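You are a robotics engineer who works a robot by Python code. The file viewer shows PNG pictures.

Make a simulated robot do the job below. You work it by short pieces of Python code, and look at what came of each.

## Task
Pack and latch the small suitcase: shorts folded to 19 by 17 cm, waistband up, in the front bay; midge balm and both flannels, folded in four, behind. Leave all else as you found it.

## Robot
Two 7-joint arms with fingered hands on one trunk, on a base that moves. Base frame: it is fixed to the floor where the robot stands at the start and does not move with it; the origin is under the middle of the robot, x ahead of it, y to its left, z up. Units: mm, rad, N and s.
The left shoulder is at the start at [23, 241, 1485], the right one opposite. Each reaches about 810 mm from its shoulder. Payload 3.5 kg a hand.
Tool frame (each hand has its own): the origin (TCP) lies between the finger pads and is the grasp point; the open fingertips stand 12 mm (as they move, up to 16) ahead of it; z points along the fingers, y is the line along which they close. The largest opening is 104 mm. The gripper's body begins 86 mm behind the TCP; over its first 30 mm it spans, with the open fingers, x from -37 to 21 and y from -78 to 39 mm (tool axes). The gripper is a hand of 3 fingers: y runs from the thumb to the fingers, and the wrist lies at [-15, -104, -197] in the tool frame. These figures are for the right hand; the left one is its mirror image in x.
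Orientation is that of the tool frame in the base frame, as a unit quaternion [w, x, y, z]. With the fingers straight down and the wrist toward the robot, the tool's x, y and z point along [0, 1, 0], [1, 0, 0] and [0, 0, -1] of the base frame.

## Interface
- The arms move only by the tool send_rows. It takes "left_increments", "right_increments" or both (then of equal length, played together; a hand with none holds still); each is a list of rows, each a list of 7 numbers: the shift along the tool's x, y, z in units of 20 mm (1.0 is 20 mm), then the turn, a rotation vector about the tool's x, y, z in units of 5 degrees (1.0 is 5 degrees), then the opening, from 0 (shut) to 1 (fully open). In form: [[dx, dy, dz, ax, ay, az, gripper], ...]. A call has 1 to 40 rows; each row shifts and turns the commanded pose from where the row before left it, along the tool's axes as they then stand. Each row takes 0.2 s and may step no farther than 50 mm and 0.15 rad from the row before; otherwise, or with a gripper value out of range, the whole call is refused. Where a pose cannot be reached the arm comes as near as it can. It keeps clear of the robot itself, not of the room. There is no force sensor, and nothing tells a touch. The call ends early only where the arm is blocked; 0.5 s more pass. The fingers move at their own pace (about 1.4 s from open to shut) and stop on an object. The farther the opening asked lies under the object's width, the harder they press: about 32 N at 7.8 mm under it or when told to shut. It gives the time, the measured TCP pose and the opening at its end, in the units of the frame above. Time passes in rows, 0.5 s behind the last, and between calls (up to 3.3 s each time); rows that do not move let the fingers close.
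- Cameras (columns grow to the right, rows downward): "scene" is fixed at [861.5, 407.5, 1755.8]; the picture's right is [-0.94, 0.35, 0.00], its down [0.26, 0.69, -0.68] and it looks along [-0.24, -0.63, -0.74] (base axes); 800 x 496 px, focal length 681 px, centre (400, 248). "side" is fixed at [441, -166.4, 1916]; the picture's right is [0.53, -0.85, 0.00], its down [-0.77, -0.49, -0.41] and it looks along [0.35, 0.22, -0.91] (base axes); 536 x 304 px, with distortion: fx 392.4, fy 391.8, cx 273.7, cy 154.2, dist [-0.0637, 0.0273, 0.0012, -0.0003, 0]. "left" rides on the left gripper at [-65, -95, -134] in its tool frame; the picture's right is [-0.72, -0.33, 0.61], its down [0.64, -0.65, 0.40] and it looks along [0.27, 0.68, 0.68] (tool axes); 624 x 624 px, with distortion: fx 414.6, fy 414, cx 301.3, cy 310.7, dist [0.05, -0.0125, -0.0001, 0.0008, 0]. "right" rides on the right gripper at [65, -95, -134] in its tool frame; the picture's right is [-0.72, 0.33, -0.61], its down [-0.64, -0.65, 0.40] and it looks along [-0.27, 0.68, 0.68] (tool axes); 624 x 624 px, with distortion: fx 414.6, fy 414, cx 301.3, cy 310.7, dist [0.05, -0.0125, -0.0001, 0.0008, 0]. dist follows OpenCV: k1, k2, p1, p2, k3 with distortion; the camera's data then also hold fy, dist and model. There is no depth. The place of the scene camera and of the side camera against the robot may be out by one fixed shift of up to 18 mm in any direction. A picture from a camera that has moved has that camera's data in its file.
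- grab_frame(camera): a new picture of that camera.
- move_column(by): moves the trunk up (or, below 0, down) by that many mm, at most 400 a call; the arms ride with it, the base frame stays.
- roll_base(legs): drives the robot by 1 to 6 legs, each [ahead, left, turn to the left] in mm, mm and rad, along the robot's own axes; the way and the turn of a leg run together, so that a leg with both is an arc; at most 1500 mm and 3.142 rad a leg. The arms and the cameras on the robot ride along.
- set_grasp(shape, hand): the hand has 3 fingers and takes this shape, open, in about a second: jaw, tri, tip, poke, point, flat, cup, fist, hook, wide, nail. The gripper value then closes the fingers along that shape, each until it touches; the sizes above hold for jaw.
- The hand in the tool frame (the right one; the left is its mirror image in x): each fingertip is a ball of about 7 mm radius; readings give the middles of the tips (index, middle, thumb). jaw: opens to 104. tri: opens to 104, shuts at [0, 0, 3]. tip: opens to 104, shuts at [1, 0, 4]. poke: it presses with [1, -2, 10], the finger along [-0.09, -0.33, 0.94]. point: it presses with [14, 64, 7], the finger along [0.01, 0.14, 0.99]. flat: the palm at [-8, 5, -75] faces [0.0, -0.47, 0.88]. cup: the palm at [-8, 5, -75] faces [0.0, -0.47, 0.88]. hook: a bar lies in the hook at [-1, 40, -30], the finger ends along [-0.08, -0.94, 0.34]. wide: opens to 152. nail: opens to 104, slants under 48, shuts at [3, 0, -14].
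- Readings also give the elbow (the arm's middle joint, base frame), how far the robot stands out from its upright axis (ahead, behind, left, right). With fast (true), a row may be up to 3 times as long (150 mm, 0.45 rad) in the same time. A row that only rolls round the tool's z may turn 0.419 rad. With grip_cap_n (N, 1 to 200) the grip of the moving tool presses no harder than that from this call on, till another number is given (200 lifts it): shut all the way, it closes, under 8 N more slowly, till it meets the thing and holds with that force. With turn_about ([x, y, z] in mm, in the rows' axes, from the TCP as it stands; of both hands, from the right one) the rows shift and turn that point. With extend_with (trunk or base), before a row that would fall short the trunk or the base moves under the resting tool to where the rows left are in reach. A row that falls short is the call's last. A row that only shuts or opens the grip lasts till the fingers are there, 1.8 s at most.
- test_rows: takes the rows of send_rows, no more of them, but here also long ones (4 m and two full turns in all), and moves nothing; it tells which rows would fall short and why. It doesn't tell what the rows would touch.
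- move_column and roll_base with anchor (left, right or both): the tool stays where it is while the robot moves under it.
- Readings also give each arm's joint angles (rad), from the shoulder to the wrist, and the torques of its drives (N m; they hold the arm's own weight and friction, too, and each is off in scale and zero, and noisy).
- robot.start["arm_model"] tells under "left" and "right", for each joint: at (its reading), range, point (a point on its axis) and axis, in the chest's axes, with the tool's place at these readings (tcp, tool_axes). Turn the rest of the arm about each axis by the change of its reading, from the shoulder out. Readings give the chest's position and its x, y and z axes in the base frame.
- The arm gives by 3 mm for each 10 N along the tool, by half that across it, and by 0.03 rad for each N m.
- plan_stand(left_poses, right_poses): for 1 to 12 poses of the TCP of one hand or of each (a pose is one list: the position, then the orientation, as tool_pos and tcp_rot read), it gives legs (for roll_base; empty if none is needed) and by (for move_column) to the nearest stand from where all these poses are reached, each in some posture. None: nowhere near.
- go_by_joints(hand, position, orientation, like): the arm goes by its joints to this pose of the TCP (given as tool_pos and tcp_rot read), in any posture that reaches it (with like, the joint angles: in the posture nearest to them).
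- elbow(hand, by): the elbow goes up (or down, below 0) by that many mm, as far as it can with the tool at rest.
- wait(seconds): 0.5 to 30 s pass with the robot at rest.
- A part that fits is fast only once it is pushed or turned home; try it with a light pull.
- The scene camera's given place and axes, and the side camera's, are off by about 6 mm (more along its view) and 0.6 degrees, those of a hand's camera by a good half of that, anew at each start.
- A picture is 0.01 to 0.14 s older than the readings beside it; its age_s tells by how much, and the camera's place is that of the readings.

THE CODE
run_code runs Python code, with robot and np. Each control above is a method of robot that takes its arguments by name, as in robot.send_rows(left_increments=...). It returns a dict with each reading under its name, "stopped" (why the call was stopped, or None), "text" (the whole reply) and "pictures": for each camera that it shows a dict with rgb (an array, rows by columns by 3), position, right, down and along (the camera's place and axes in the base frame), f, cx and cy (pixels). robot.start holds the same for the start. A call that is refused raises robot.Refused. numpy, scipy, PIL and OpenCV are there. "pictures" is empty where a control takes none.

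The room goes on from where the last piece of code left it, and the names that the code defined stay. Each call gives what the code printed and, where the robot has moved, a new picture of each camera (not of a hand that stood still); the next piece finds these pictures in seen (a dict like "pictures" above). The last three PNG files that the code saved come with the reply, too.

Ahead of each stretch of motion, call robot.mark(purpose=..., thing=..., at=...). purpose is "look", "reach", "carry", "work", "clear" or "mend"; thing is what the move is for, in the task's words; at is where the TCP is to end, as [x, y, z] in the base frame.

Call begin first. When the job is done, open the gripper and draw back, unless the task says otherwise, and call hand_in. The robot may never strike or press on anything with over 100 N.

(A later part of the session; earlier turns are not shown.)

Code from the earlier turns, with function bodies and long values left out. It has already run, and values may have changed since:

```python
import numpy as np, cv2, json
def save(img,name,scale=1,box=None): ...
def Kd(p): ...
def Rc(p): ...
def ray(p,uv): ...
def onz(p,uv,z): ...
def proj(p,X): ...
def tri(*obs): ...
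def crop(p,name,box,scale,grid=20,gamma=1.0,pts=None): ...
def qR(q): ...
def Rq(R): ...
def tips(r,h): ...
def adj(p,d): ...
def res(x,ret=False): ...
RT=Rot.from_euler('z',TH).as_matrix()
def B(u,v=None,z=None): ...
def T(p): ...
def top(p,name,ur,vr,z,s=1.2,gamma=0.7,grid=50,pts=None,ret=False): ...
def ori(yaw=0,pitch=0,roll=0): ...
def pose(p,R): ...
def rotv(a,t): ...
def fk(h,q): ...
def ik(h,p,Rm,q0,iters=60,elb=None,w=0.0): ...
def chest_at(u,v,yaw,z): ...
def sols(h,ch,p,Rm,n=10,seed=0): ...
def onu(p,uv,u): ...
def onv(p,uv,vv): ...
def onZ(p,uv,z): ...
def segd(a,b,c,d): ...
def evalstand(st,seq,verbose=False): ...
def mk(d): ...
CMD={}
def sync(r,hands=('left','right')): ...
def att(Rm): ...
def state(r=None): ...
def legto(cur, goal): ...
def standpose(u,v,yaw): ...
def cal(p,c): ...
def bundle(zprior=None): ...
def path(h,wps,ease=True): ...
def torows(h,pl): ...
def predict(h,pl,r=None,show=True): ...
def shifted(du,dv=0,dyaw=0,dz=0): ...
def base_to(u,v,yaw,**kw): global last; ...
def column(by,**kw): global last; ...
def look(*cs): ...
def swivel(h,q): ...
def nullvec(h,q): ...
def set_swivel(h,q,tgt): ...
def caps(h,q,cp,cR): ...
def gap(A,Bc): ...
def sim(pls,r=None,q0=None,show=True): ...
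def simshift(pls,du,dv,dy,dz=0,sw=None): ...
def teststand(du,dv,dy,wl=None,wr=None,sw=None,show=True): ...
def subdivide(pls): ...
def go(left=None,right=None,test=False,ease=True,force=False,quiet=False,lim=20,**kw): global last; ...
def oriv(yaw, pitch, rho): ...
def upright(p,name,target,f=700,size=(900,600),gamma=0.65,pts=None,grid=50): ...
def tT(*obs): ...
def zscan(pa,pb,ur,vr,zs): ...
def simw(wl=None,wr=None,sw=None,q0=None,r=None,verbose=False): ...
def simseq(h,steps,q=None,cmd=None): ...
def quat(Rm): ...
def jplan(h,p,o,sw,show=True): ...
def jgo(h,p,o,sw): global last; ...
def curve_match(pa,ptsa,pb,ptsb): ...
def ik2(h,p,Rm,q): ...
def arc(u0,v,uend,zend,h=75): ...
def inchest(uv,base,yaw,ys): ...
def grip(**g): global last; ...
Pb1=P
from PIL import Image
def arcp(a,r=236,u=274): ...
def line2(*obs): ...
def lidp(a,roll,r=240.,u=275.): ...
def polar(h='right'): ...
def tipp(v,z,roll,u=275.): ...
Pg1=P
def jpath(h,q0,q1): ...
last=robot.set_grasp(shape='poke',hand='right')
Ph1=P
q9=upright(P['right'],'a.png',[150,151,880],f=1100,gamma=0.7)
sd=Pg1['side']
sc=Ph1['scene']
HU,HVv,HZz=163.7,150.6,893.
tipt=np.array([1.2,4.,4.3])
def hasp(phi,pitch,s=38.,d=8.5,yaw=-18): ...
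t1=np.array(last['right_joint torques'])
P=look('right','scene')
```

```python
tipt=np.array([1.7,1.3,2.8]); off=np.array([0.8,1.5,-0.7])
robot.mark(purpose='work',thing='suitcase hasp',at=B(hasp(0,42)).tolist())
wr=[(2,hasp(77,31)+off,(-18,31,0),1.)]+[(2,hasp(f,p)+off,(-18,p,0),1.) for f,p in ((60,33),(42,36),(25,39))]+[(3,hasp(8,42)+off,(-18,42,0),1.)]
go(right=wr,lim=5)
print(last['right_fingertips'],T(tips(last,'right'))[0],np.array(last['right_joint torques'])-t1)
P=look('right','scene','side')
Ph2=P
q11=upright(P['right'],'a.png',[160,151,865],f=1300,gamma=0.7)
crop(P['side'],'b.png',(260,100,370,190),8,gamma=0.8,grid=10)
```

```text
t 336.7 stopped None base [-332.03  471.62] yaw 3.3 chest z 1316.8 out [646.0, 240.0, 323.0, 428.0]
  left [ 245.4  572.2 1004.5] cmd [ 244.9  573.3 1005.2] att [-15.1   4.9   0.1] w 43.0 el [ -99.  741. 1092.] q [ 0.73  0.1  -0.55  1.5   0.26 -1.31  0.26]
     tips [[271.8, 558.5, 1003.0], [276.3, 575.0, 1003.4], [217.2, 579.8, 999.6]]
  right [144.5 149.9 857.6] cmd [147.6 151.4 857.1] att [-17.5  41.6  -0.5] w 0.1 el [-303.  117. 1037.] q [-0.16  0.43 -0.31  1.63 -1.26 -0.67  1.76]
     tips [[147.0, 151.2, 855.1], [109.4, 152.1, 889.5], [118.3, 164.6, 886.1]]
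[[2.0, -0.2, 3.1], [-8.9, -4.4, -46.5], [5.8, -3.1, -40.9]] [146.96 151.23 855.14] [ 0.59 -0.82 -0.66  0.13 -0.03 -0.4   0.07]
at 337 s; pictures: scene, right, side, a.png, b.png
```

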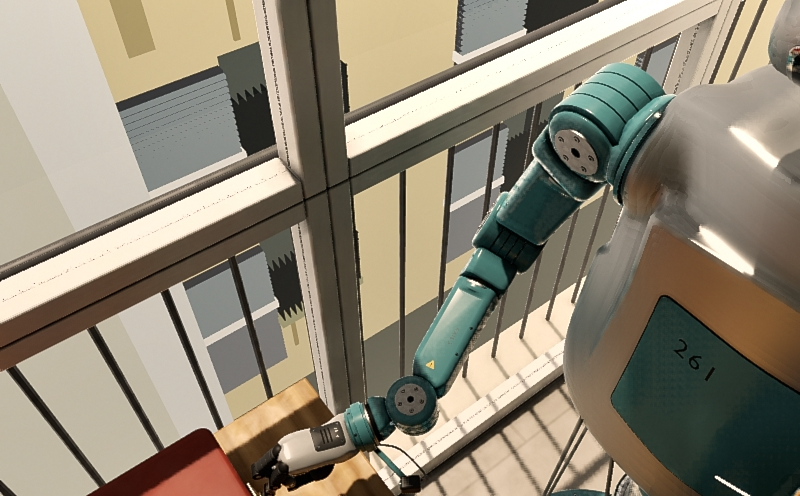

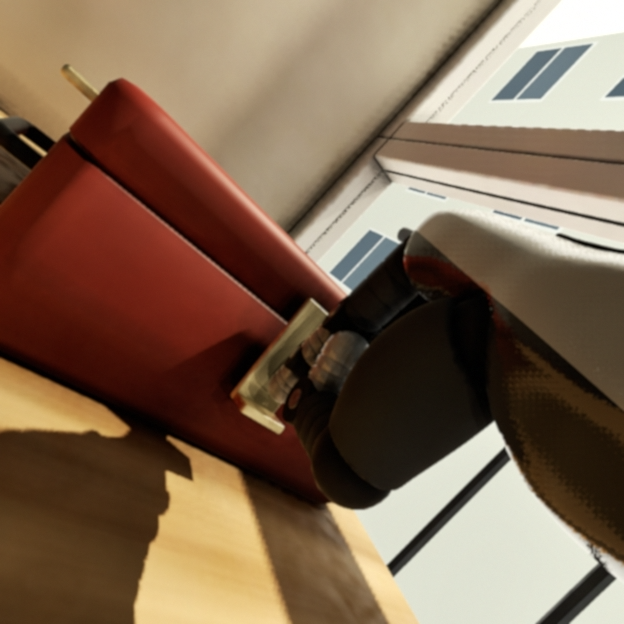

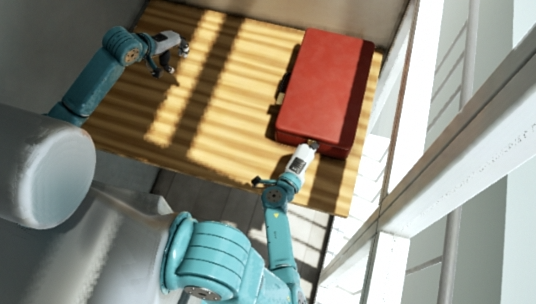

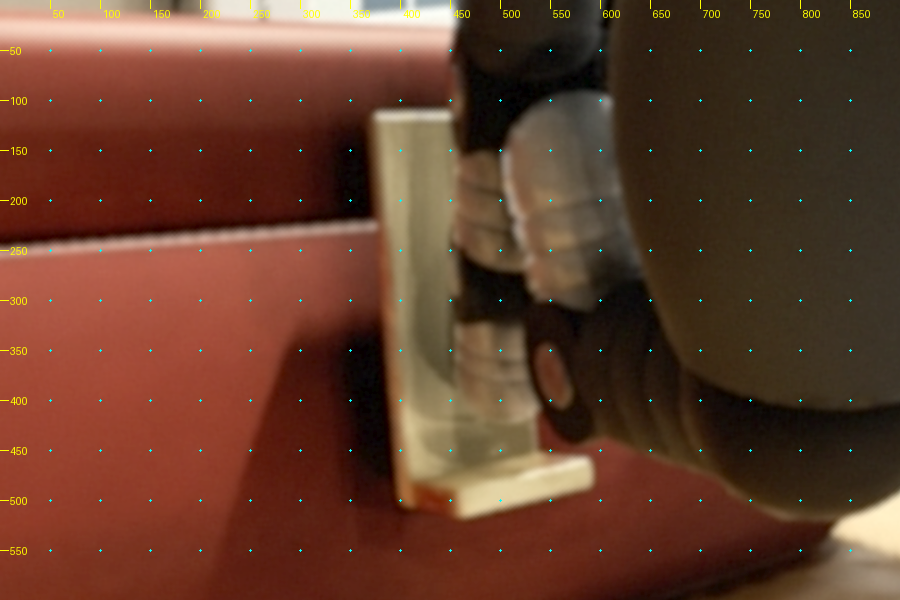

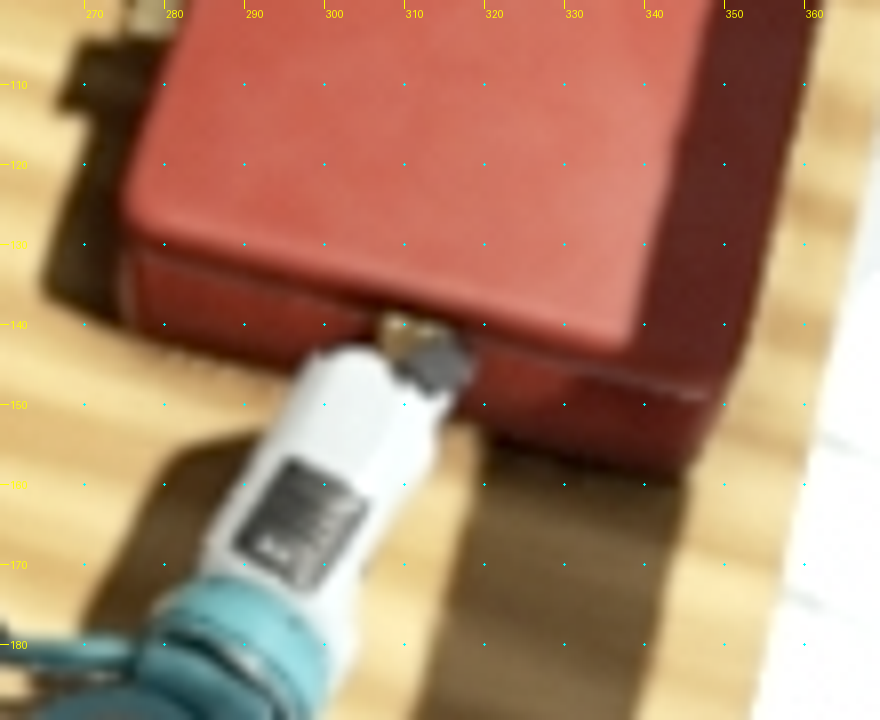

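```python
go(right=[(3,hasp(0,45)+off+[1,0,0],(-18,45,0),1.),(2,hasp(0,45)+off+[3.5,0,0],(-18,45,0),1.)],lim=5)
print(last['right_fingertips'],T(tips(last,'right'))[0],np.array(last['right_joint torques'])-t1)
P=look('right','scene','side')
Ph3=P
q12=upright(P['right'],'a.png',[160,151,865],f=1300,gamma=0.7)
d=np.abs(Ph3['side']['rgb'].astype(int)-Pg1['side']['rgb'].astype(int)).clip(0,85).astype(np.uint8)*3
crop(d,'b.png',(250,20,400,190),5,grid=10)
```

```text
t 338.0 stopped None base [-332.03  471.62] yaw 3.3 chest z 1316.9 out [646.0, 240.0, 323.0, 423.0]
  left [ 245.1  572.2 1004.6] cmd [ 244.9  573.3 1005.2] att [-15.1   5.    0.1] w 43.0 el [ -99.  741. 1092.] q [ 0.73  0.1  -0.55  1.5   0.26 -1.31  0.26]
     tips [[271.5, 558.5, 1003.2], [276.0, 575.0, 1003.6], [216.9, 579.8, 999.6]]
  right [152.9 150.  855.6] cmd [156.2 151.4 855.4] att [-17.6  44.6  -0.5] w 0.1 el [-298.  118. 1037.] q [-0.13  0.42 -0.32  1.56 -1.4  -0.68  1.89]
     tips [[154.9, 151.1, 853.2], [116.2, 152.7, 885.7], [125.3, 165.2, 882.5]]
[[1.7, -0.5, 2.8], [-8.9, -4.4, -46.5], [5.8, -3.1, -40.9]] [154.94 151.06 853.24] [ 1.18 -0.69 -0.54  0.49  0.06 -0.31  0.05]
at 338 s; pictures: scene, right, side, a.png, b.png
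```

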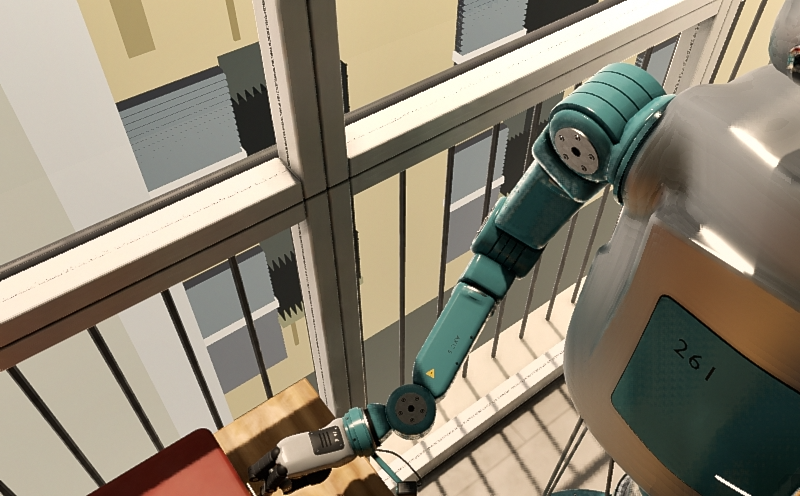

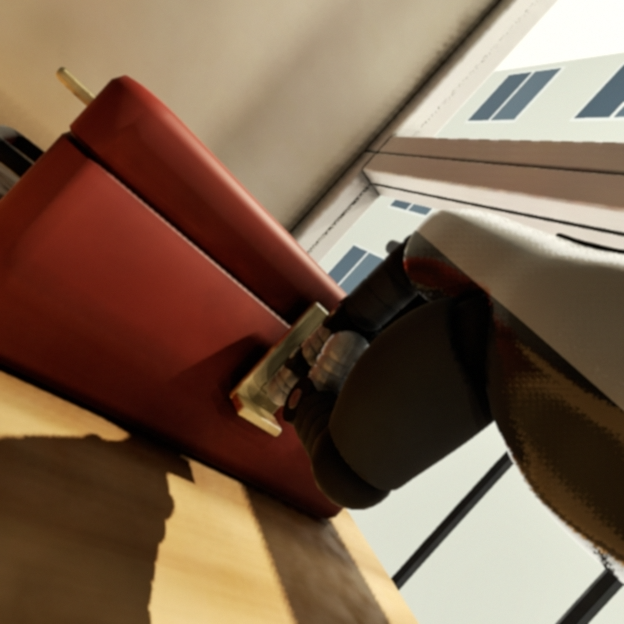

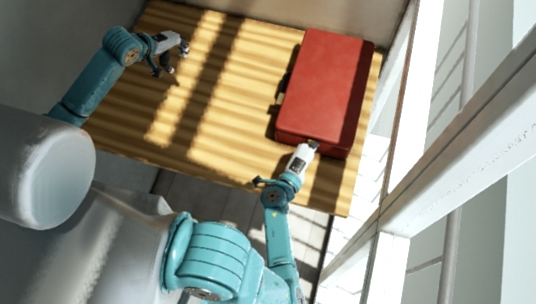

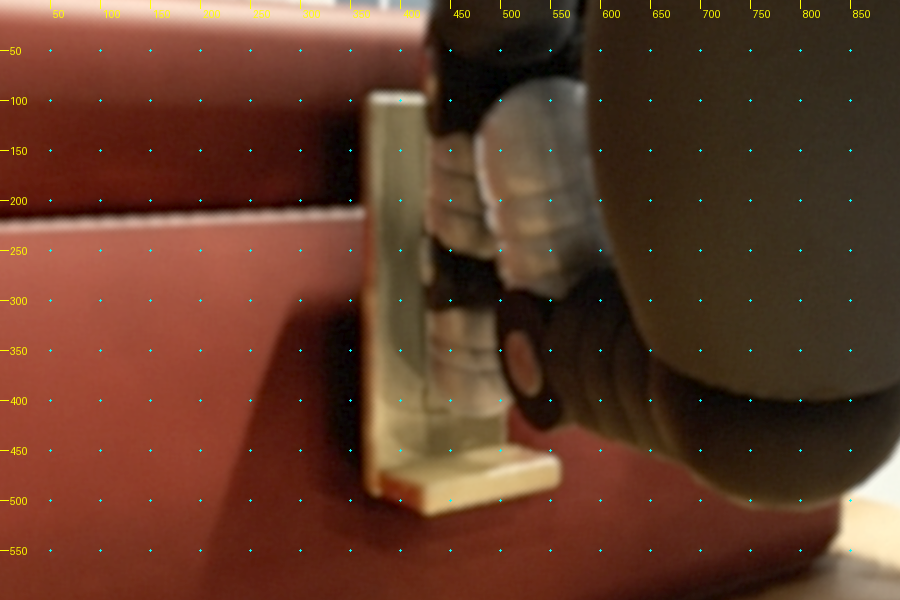

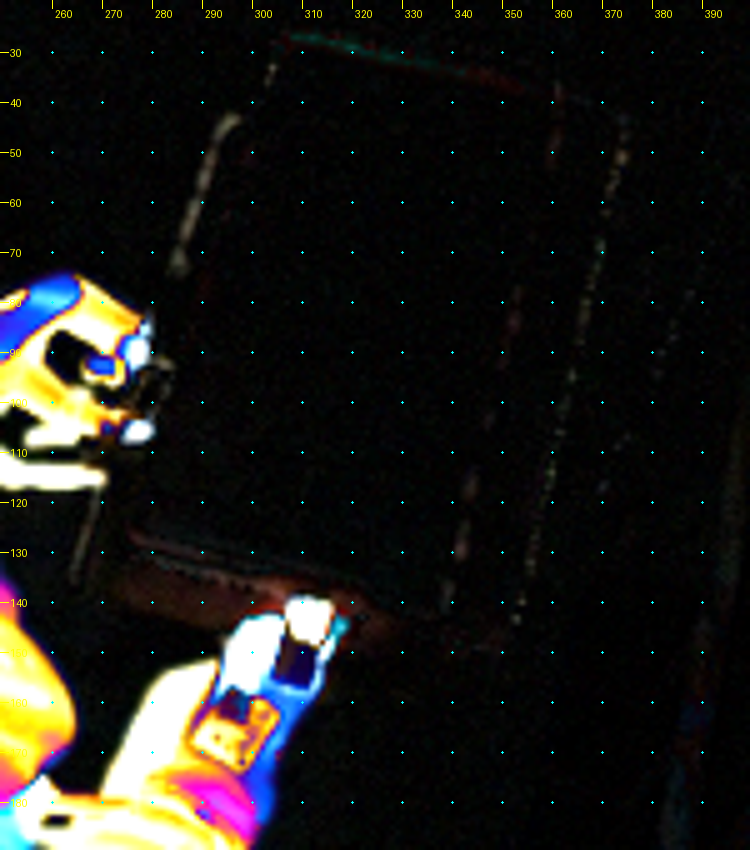

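```python
def ang(q,top_,bot):
    a=onv(q,top_,162.); b=onv(q,bot,162.); return a.round(1),b.round(1),round(float(np.degrees(np.arctan2(a[0]-b[0],a[2]-b[2]))),1)
print(ang(q11,(372,112),(399,506)),ang(q12,(366,95),(367,493)))
go(right=[(3,hasp(0,45)+off+[7,0,0],(-18,45,0),1.)],lim=5)
print(last['right_fingertips'],T(tips(last,'right'))[0],np.array(last['right_joint torques'])-t1)
P=look('right','scene','side')
Ph4=P
q13=upright(P['right'],'a.png',[160,151,865],f=1300,gamma=0.7)
d=np.abs(Ph4['side']['rgb'].astype(int)-Ph3['side']['rgb'].astype(int)).clip(0,85).astype(np.uint8)*3
crop(d,'b.png',(250,20,400,190),5,grid=10)
```

```text
(array([163.4, 162. , 892.1]), array([157.4, 162. , 836.7]), 6.2) (array([164.6, 162. , 893.6]), array([165. , 162. , 837.8]), -0.5)
t 339.1 stopped None base [-332.03  471.62] yaw 3.3 chest z 1316.4 out [645.0, 240.0, 323.0, 423.0]
  left [ 244.5  572.5 1004.6] cmd [ 244.9  573.3 1005.2] att [-15.1   5.    0.1] w 43.0 el [ -99.  741. 1092.] q [ 0.73  0.1  -0.55  1.5   0.26 -1.31  0.26]
     tips [[270.9, 558.9, 1003.2], [275.4, 575.4, 1003.6], [216.3, 580.2, 999.6]]
  right [154.1 149.2 855.4] cmd [159.7 151.4 855.4] att [-17.6  44.5  -0.6] w 0.1 el [-292.  120. 1035.] q [-0.13  0.41 -0.32  1.56 -1.39 -0.68  1.89]
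     tips [[154.8, 151.9, 852.1], [117.4, 152.0, 885.5], [126.6, 164.4, 882.3]]
[[2.8, -2.4, 2.2], [-8.9, -4.4, -46.5], [5.8, -3.1, -40.9]] [154.81 151.86 852.13] [ 3.76 -1.41 -0.66  0.9  -0.12  0.17  0.19]
at 339 s; pictures: scene, side, a.png, b.png
```

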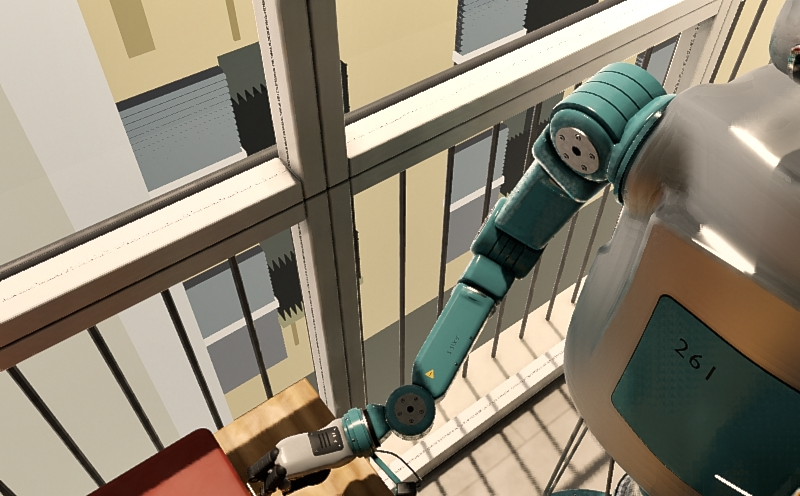

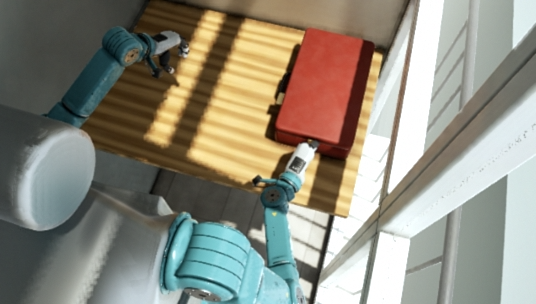

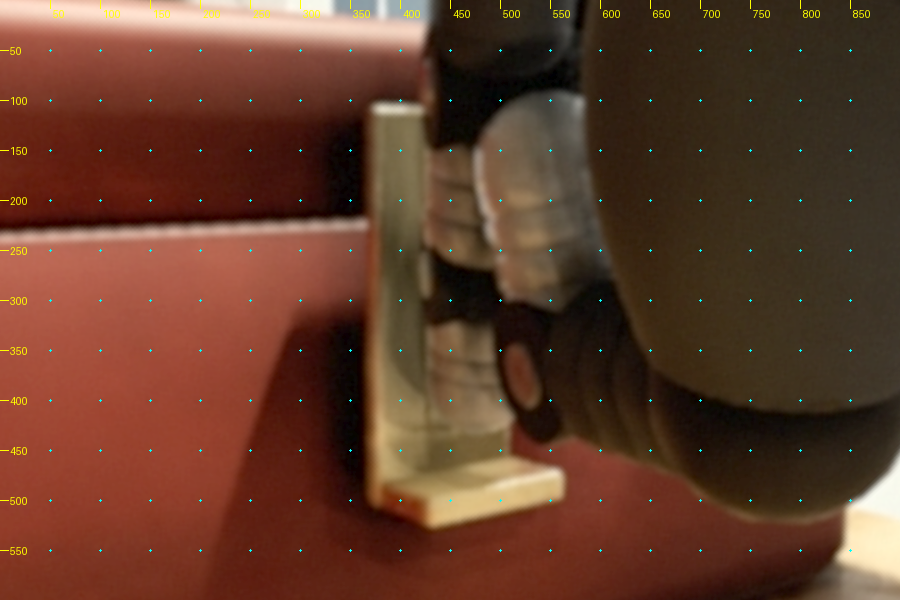

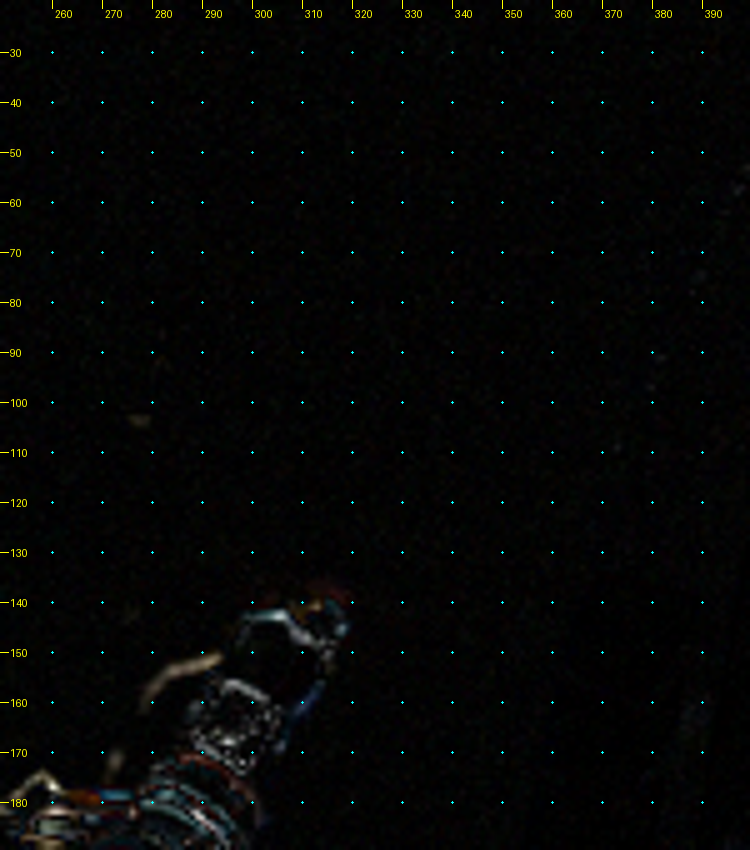

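```python
qb=upright(Pb1['right'],'b.png',[163,151,850],f=4000,size=(500,400),gamma=0.7)
qa=upright(Ph1['right'],'c.png',[163,151,850],f=4000,size=(500,400),gamma=0.7)
a=Image.open('b.png');b=Image.open('c.png');im=Image.new('RGB',(1000,400));im.paste(a,(0,0));im.paste(b,(500,0));im.save('b.png')
robot.mark(purpose='clear',thing='suitcase hasp',at=B([128,160,868]).tolist())
go(right=[(4,[128,158,868],(-18,42,0),1.)],lim=5)
P=look('right','scene','side')
Ph5=P
q14=upright(P['right'],'a.png',[164,151,862],f=2000,gamma=0.7)
```

```text
t 340.5 stopped None base [-332.03  471.62] yaw 3.3 chest z 1315.9 out [646.0, 240.0, 323.0, 428.0]
  left [ 245.3  571.1 1004.4] cmd [ 244.9  573.3 1005.2] att [-15.1   4.9   0.1] w 43.0 el [ -99.  741. 1092.] q [ 0.73  0.1  -0.55  1.5   0.26 -1.31  0.26]
     tips [[271.7, 557.5, 1002.9], [276.2, 574.0, 1003.3], [217.1, 578.8, 999.5]]
  right [127.2 156.  868.7] cmd [128. 158. 868.] att [-17.7  42.   -0.3] w 0.1 el [-322.  114. 1044.] q [-0.23  0.43 -0.29  1.73 -1.26 -0.7   1.73]
     tips [[130.6, 156.8, 866.2], [91.8, 158.2, 900.4], [100.8, 170.7, 897.0]]
at 340 s; pictures: scene, right, side, c.png, b.png, a.png
```

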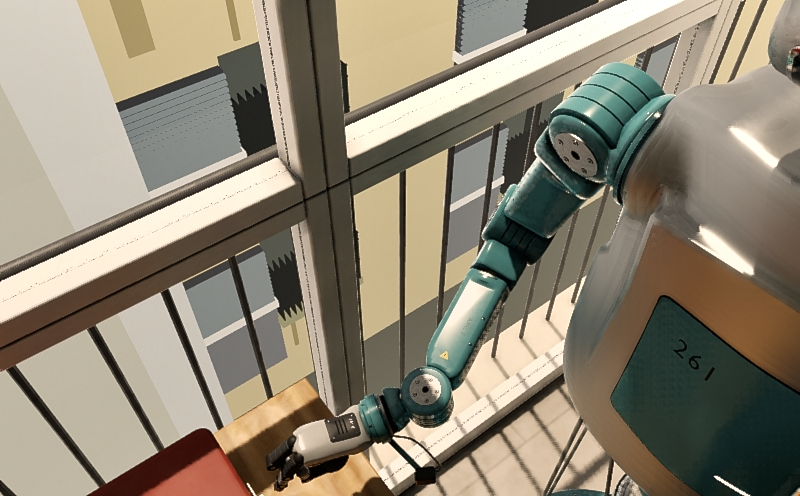

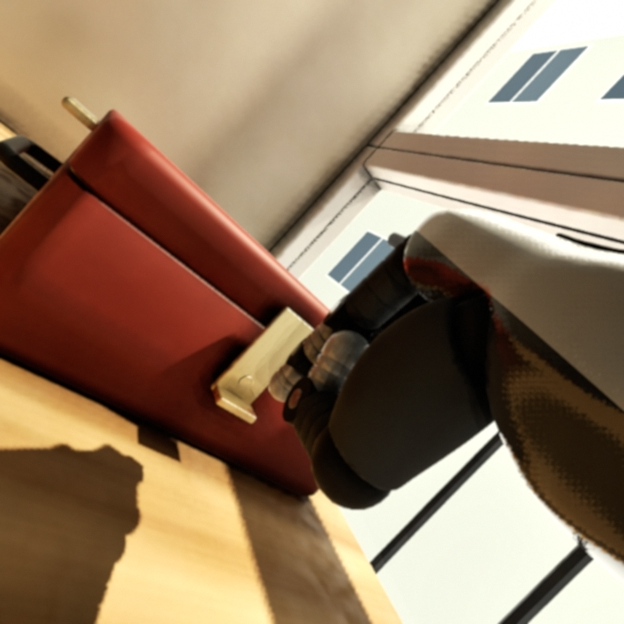

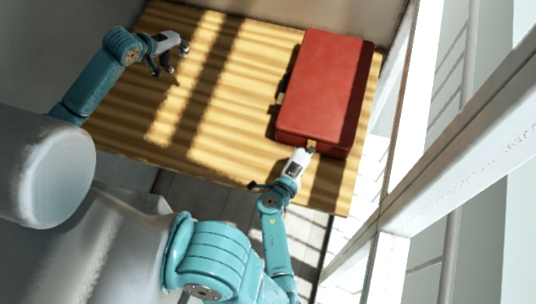

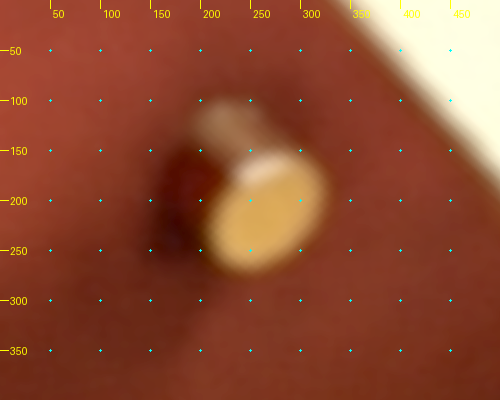

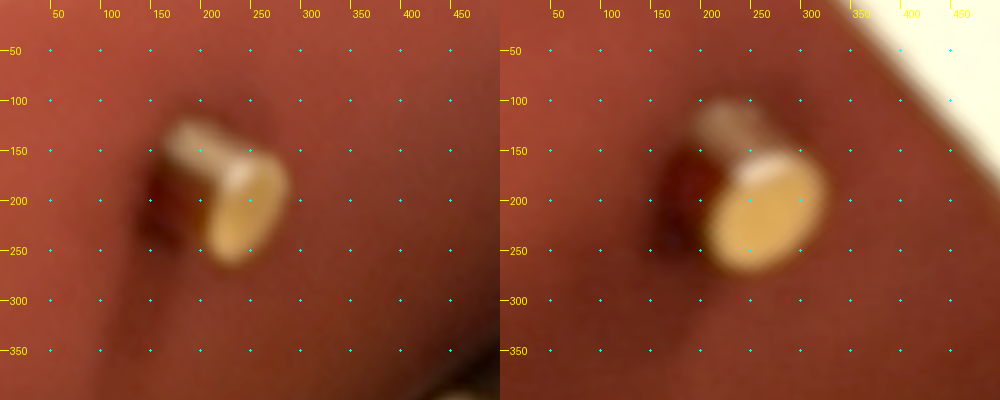

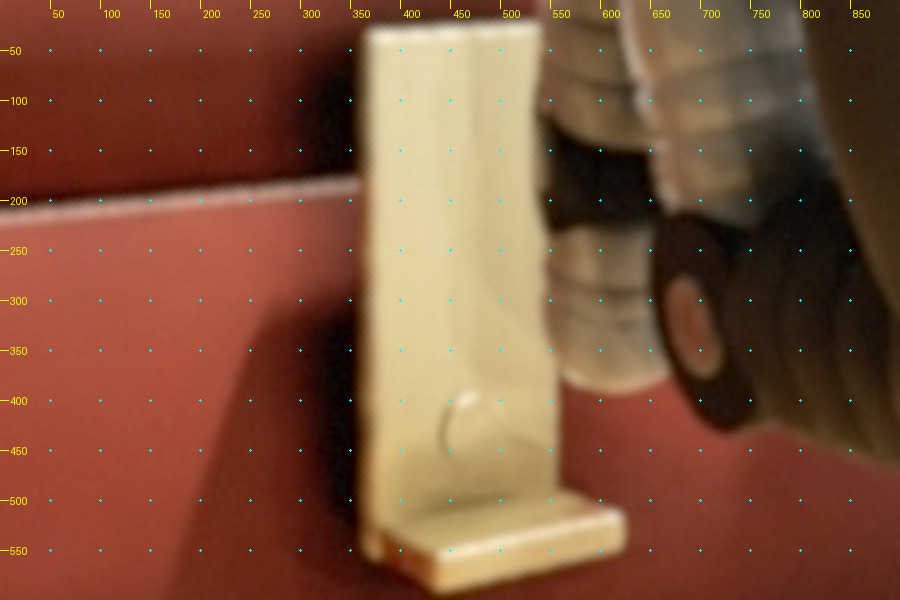

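```python
o_=(0,14,-56); Rm=ori(*o_)
print('finger dir',((Rm@np.array([-0.09,-0.33,0.94]))@RT).round(2),'axes',(Rm.T@RT).round(2))
def ball(p,o=o_): return np.array(p,float)-(ori(*o)@tipt)@RT
qt=upright(Ph5['right'],'a.png',[270,277,891],f=2500,size=(600,400),gamma=0.7)
wr=[(6,[130,275,885],(-12,30,-12),1.),(5,[205,318,882],(-4,18,-42),1.),(4,ball([270,300,870]),o_,1.),(3,ball([274,278.5,868]),o_,1.)]
simw(wr=wr,verbose=2); go(right=wr+[(4,ball([274,278,881]),o_,1.)],test=True)
```

```text
finger dir [-0.21 -0.83 -0.52] axes [[ 0.2   0.56 -0.8 ]
 [ 0.97  0.    0.24]
 [ 0.14 -0.83 -0.54]]
right 1 [128. 183. 872.] el [-318.  128. 1034.] wr [-72. 236. 957.] [-0.21  0.38 -0.33  1.77 -1.17 -0.75  1.56] 0.0 31
right 3 [129. 234. 881.] el [-305.  160. 1022.] wr [-62. 292. 982.] [-0.14  0.28 -0.41  1.83 -1.04 -0.89  1.26] 0.0 19
right 5 [130. 275. 885.] el [-276.  177. 1017.] wr [ -49.  340. 1003.] [-0.03  0.24 -0.55  1.82 -0.95 -1.09  1.1 ] 0.0 16
right 7 [150. 299. 884.] el [-220.  198. 1019.] wr [ -15.  389. 1007.] [ 0.17  0.19 -0.71  1.67 -0.92 -1.32  0.99] 0.0 20
right 9 [187. 315. 883.] el [-152.  231. 1039.] wr [  39.  432. 1003.] [ 0.42  0.1  -0.84  1.37 -0.84 -1.46  0.92] 0.0 27
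right 11 [223. 316. 880.] el [-101.  260. 1069.] wr [ 86. 453. 992.] [ 0.63  0.03 -0.98  1.03 -0.72 -1.49  0.93] 0.0 37
right 13 [260. 307. 874.] el [ -67.  303. 1108.] wr [127. 456. 975.] [ 0.82 -0.1  -1.13  0.58 -0.6  -1.37  1.02] 0.0 49
right 15 [270. 293. 872.] el [ -61.  345. 1134.] wr [138. 448. 966.] [ 0.9  -0.24 -1.15  0.2  -0.62 -1.22  1.09] 0.6 77
right 17 [272. 280. 871.] el [ -60.  355. 1142.] wr [141. 435. 964.] [ 0.93 -0.28 -1.16  0.06 -0.62 -1.14  1.14] 0.2 -126
 sim {'wall': 389.0, 'win': 81.0, 'back': 314.0, 'gap': 81.0, 'mg': 0.03, 'low': 841.0}
    right end el [ -60.  355. 1142.] wr [141. 435. 964.] [ 0.93 -0.28 -1.16  0.06 -0.62 -1.14  1.14] swivel -126.0
every row is in reach
 sim {'wall': 389.0, 'win': 81.0, 'back': 311.0, 'gap': 81.0, 'mg': -0.16, 'low': 841.0}
    right end el [ -57.  357. 1147.] wr [146. 439. 973.] [ 0.95 -0.29 -1.15  0.06 -0.61 -1.16  1.11] swivel -127.0
at 340 s; pictures: scene, side, a.png
```

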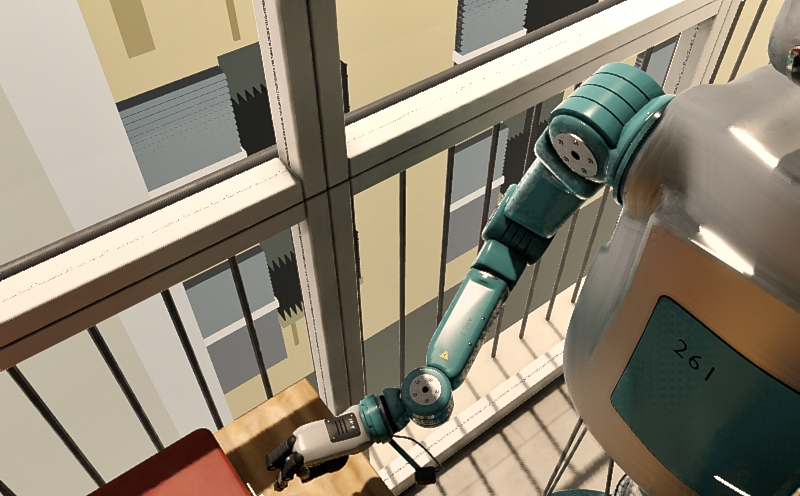

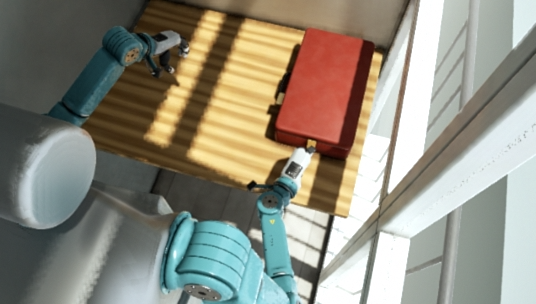

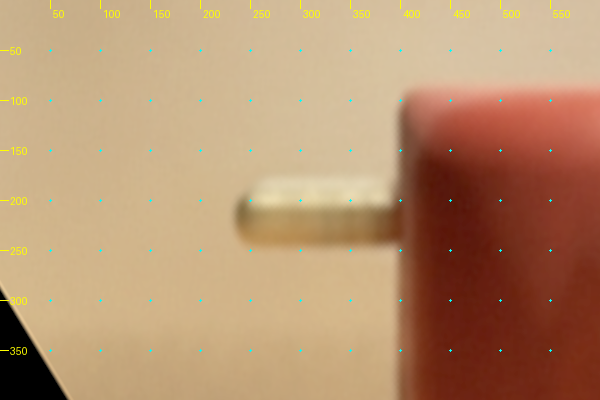

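```python
o_=(25,0,-50); Rm=ori(*o_)
print('finger dir',((Rm@np.array([-0.09,-0.33,0.94]))@RT).round(2),'tab',onu(qt,(238,230),254),onu(qt,(398,243),254))
wr=[(6,[128,275,885],(-8,28,-12),1.),(5,[205,320,882],(12,10,-38),1.),(4,ball([268,303,871],o_),o_,1.),(3,ball([273,278.5,868],o_),o_,1.)]
simw(wr=wr,verbose=3)
robot.mark(purpose='reach',thing='suitcase lid',at=B(ball([273,278.5,868],o_)).tolist())
go(right=wr)
t2=np.array(last['right_joint torques']); print(last['right_fingertips'],T(tips(last,'right'))[0])
P=look('right','scene','side','left')
Pi1=P
q15=upright(P['right'],'a.png',[265,270,878],f=1000,gamma=0.55)
```

```text
finger dir [ 0.03 -0.84 -0.54] tab [254.   283.07 888.6 ] [254.   266.24 887.26]
right 2 [128. 207. 876.] el [-313.  135. 1031.] wr [-68. 257. 971.] [-0.18  0.36 -0.37  1.82 -1.06 -0.8   1.39] 0.0 27
right 5 [128. 275. 885.] el [-285.  174. 1018.] wr [ -51.  327. 1009.] [-0.07  0.24 -0.49  1.87 -0.87 -1.02  0.99] 0.0 16
right 8 [167. 310. 884.] el [-201.  185. 1026.] wr [   4.  376. 1022.] [ 0.23  0.24 -0.71  1.68 -0.71 -1.24  0.75] 0.0 25
right 11 [223. 318. 880.] el [-131.  207. 1051.] wr [  71.  399. 1023.] [ 0.49  0.19 -0.83  1.39 -0.56 -1.25  0.52] 0.0 34
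right 14 [266. 303. 874.] el [ -98.  212. 1071.] wr [ 112.  387. 1013.] [ 0.62  0.18 -0.89  1.17 -0.49 -1.11  0.33] 0.0 40
right 17 [271. 279. 871.] el [ -99.  197. 1072.] wr [ 117.  363. 1010.] [ 0.62  0.23 -0.87  1.17 -0.46 -1.07  0.32] 0.0 42
 sim {'wall': 433.0, 'win': 80.0, 'back': 315.0, 'gap': 101.0, 'mg': 0.57, 'low': 880.0}
    right end el [ -99.  197. 1072.] wr [ 117.  363. 1010.] [ 0.62  0.23 -0.87  1.17 -0.46 -1.07  0.32] swivel 42.0
t 344.4 stopped None base [-332.03  471.62] yaw 3.3 chest z 1316.1 out [646.0, 240.0, 323.0, 358.0]
  left [ 245.3  571.1 1004.4] cmd [ 244.9  573.3 1005.2] att [-15.1   4.9   0.1] w 43.0 el [ -99.  741. 1092.] q [ 0.73  0.1  -0.55  1.49  0.26 -1.31  0.26]
     tips [[271.7, 557.5, 1002.9], [276.2, 574.0, 1003.3], [217.1, 578.8, 999.5]]
  right [268.8 278.3 870. ] cmd [271.4 278.9 871.1] att [ 25.3  -0.5 -50. ] w 0.1 el [-106.  205. 1064.] q [ 0.58  0.2  -0.79  1.18 -0.5  -1.05  0.26]
     tips [[270.0, 276.9, 866.2], [252.3, 303.6, 906.8], [251.2, 308.8, 891.9]]
[[1.8, 0.5, 3.8], [-8.9, -4.4, -46.5], [5.8, -3.1, -40.9]] [269.99 276.93 866.17]
at 344 s; pictures: scene, right, side, a.png
```

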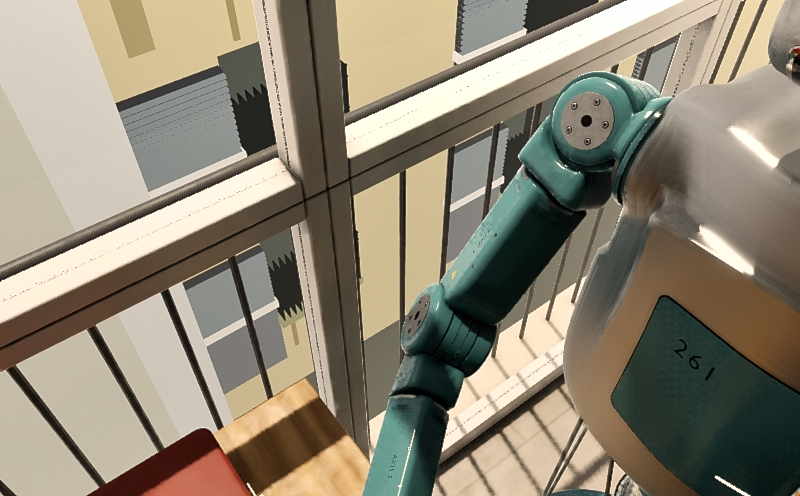

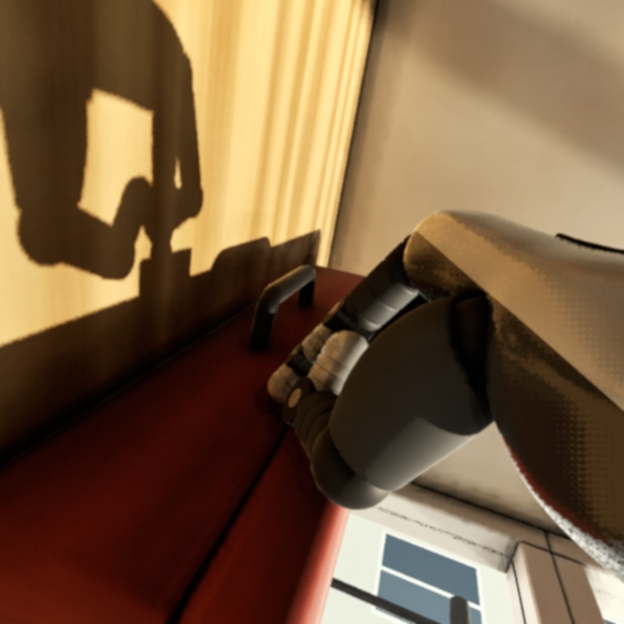

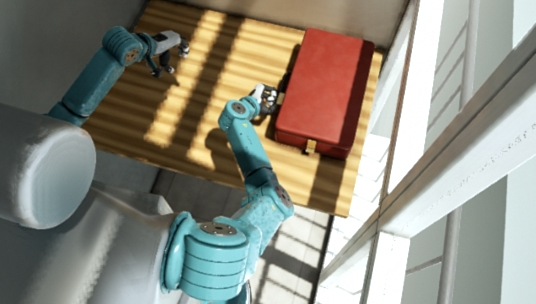

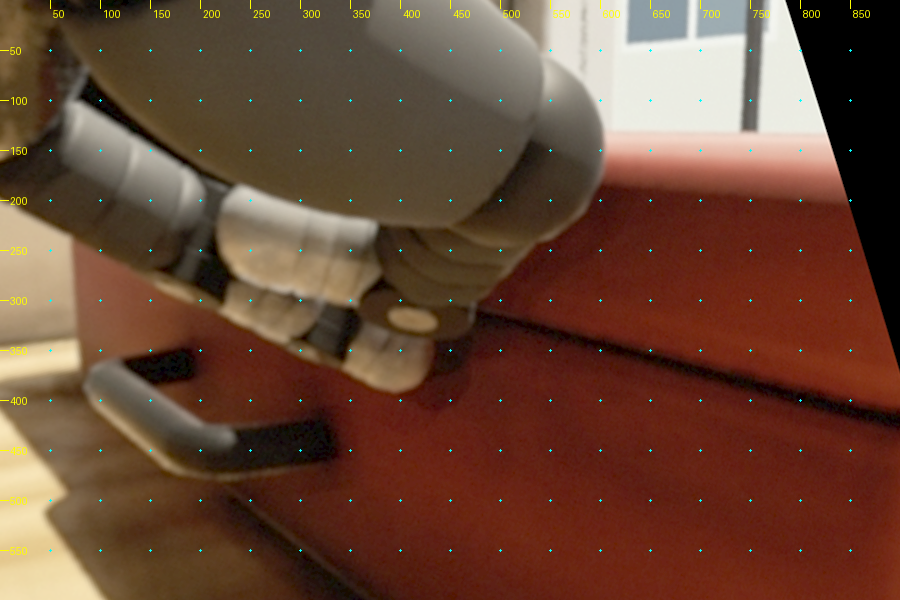

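```python
robot.mark(purpose='work',thing='suitcase lid',at=B(ball([273,278.5,880],o_)).tolist())
go(right=[(4,ball([273,278.5,880.5],o_),o_,1.)])
print(last['right_fingertips'],T(tips(last,'right'))[0],np.array(last['right_joint torques'])-t2)
P=look('right','scene','side','left')
Pi2=P
q16=upright(P['right'],'a.png',[265,270,878],f=1000,gamma=0.55)
d=np.abs(Pi2['side']['rgb'].astype(int)-Pi1['side']['rgb'].astype(int)).clip(0,85).astype(np.uint8)*3
crop(d,'b.png',(250,20,400,190),5,grid=10)
a=upright(Pi1['left'],None,[480,268,860],f=2200,size=(800,330)); b=upright(Pi2['left'],None,[480,268,860],f=2200,size=(800,330))
Image.fromarray((255*(np.r_[a['rgb'],b['rgb']]/255.)**0.55).astype(np.uint8)).save('c.png')
```

```text
t 345.6 stopped None base [-332.03  471.62] yaw 3.3 chest z 1316.1 out [646.0, 240.0, 323.0, 362.0]
  left [ 245.4  571.2 1004.3] cmd [ 244.9  573.3 1005.2] att [-15.1   4.9   0.1] w 43.0 el [ -99.  741. 1092.] q [ 0.73  0.1  -0.55  1.49  0.26 -1.31  0.26]
     tips [[271.8, 557.6, 1002.8], [276.4, 574.1, 1003.2], [217.3, 578.8, 999.4]]
  right [269.2 278.3 885. ] cmd [271.4 278.9 883.6] att [ 25.3  -0.5 -50. ] w 0.1 el [-109.  198. 1067.] q [ 0.58  0.22 -0.78  1.24 -0.48 -1.08  0.22]
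     tips [[269.5, 277.3, 880.8], [252.8, 303.6, 921.8], [251.6, 308.7, 906.9]]
[[2.6, -0.1, 3.5], [-8.9, -4.4, -46.5], [5.8, -3.1, -40.9]] [269.53 277.32 880.76] [ 0.8   0.18  0.15 -0.28 -0.2  -0.19 -0.03]
at 346 s; pictures: scene, right, side, a.png, b.png, c.png
```

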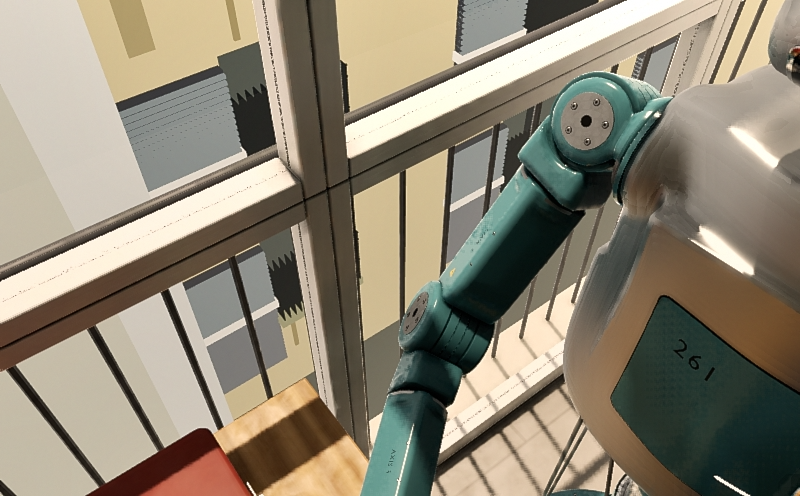

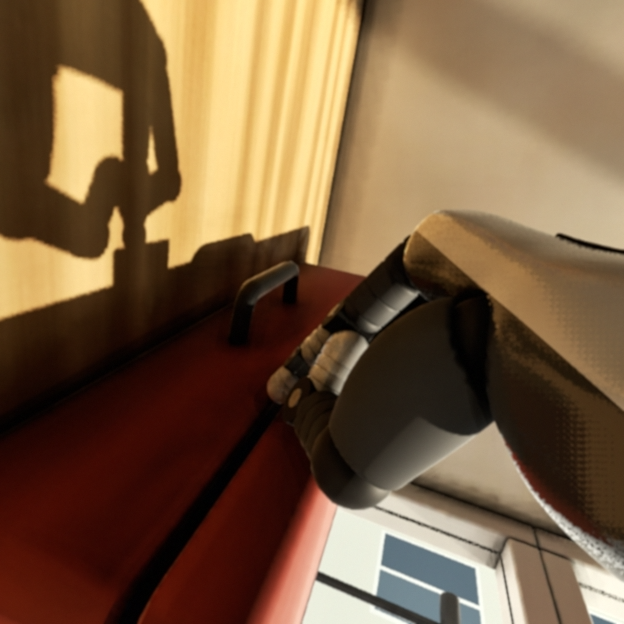

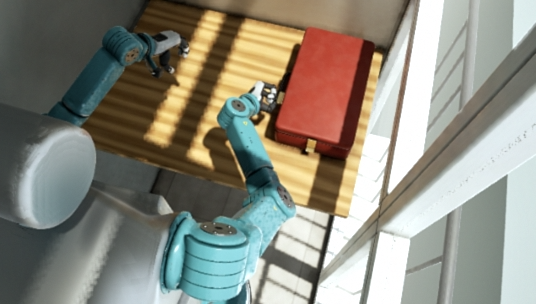

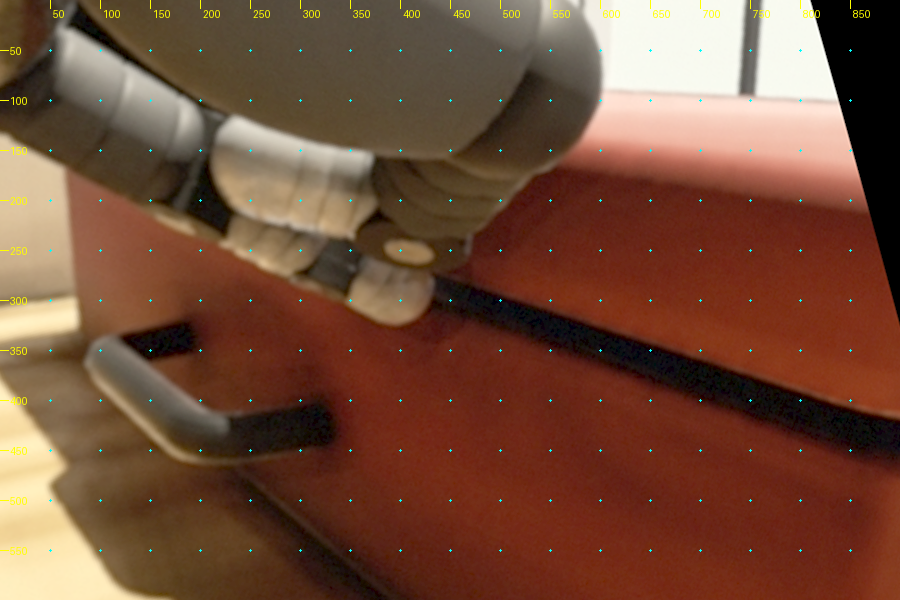

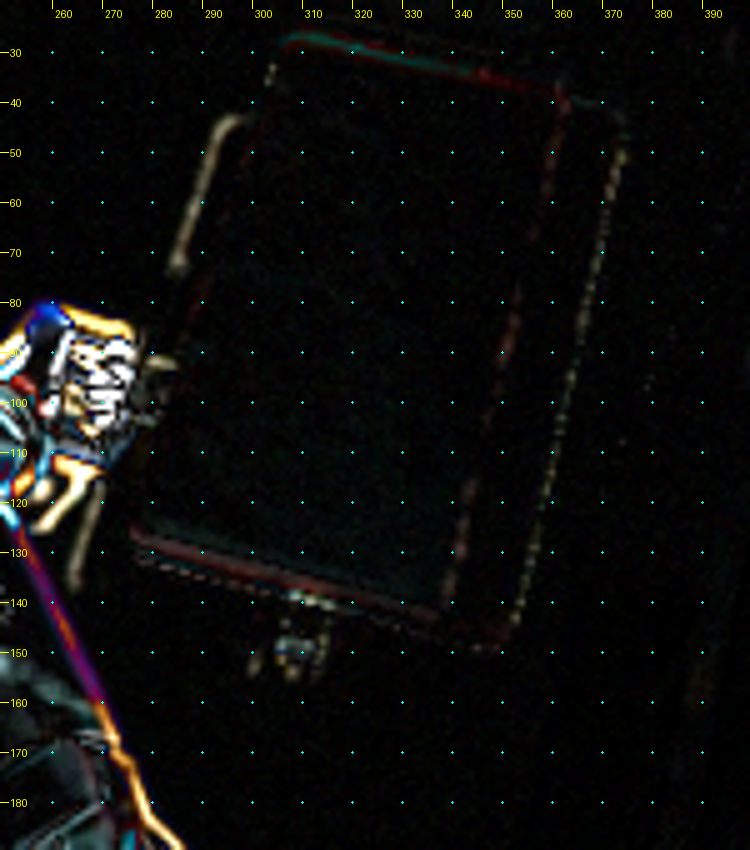

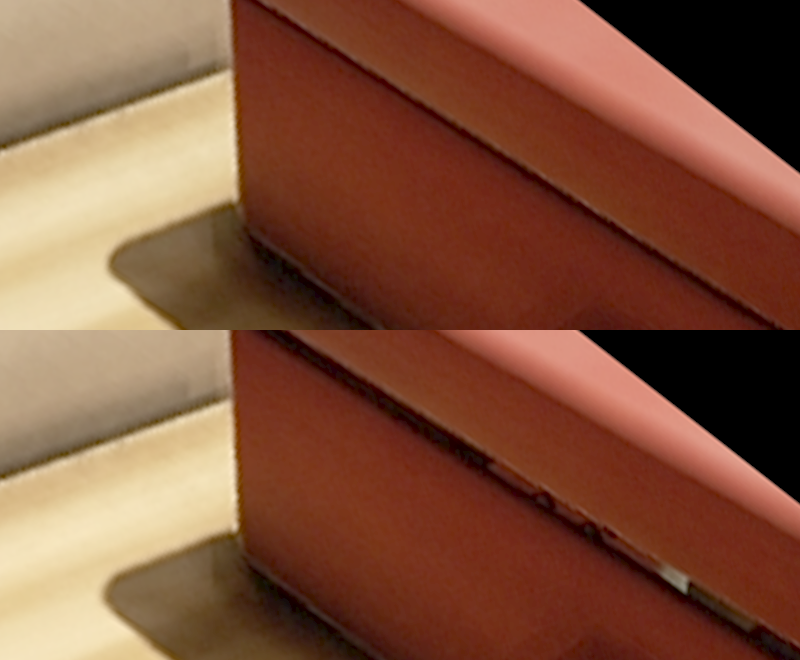

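```python
go(right=[(4,ball([273,278.5,887.5],o_),o_,1.)])
print(last['right_fingertips'],T(tips(last,'right'))[0],np.array(last['right_joint torques'])-t2)
P=look('right','scene','side','left')
Pi3=P
q17=upright(P['right'],'a.png',[265,270,878],f=1000,gamma=0.55)
d=np.abs(Pi3['side']['rgb'].astype(int)-Pi2['side']['rgb'].astype(int)).clip(0,85).astype(np.uint8)*3
crop(d,'b.png',(250,20,400,190),5,grid=10)
L=[upright(p['left'],None,[480,268,860],f=2200,size=(800,330))['rgb'] for p in (Pi1,Pi2,Pi3)]
Image.fromarray((255*(np.concatenate(L)/255.)**0.55).astype(np.uint8)).save('c.png')
```

```text
t 346.6 stopped None base [-332.03  471.62] yaw 3.3 chest z 1316.1 out [646.0, 240.0, 323.0, 363.0]
  left [ 245.3  571.1 1004.4] cmd [ 244.9  573.3 1005.2] att [-15.1   4.9   0.1] w 43.0 el [ -99.  741. 1092.] q [ 0.73  0.1  -0.55  1.49  0.26 -1.31  0.26]
     tips [[271.7, 557.5, 1002.9], [276.2, 574.0, 1003.3], [217.1, 578.8, 999.5]]
  right [268.9 279.6 889.1] cmd [271.4 278.9 890.6] att [ 25.3  -0.5 -50. ] w 0.1 el [-112.  200. 1065.] q [ 0.58  0.22 -0.78  1.26 -0.47 -1.1   0.21]
     tips [[271.5, 278.9, 884.7], [252.4, 304.9, 925.9], [251.3, 310.1, 911.0]]
[[2.2, 2.1, 4.2], [-8.9, -4.4, -46.5], [5.8, -3.1, -40.9]] [271.53 278.9  884.7 ] [ 0.49  0.15  0.36  0.19 -0.17 -0.04 -0.07]
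at 347 s; pictures: scene, right, side, a.png, b.png, c.png
```

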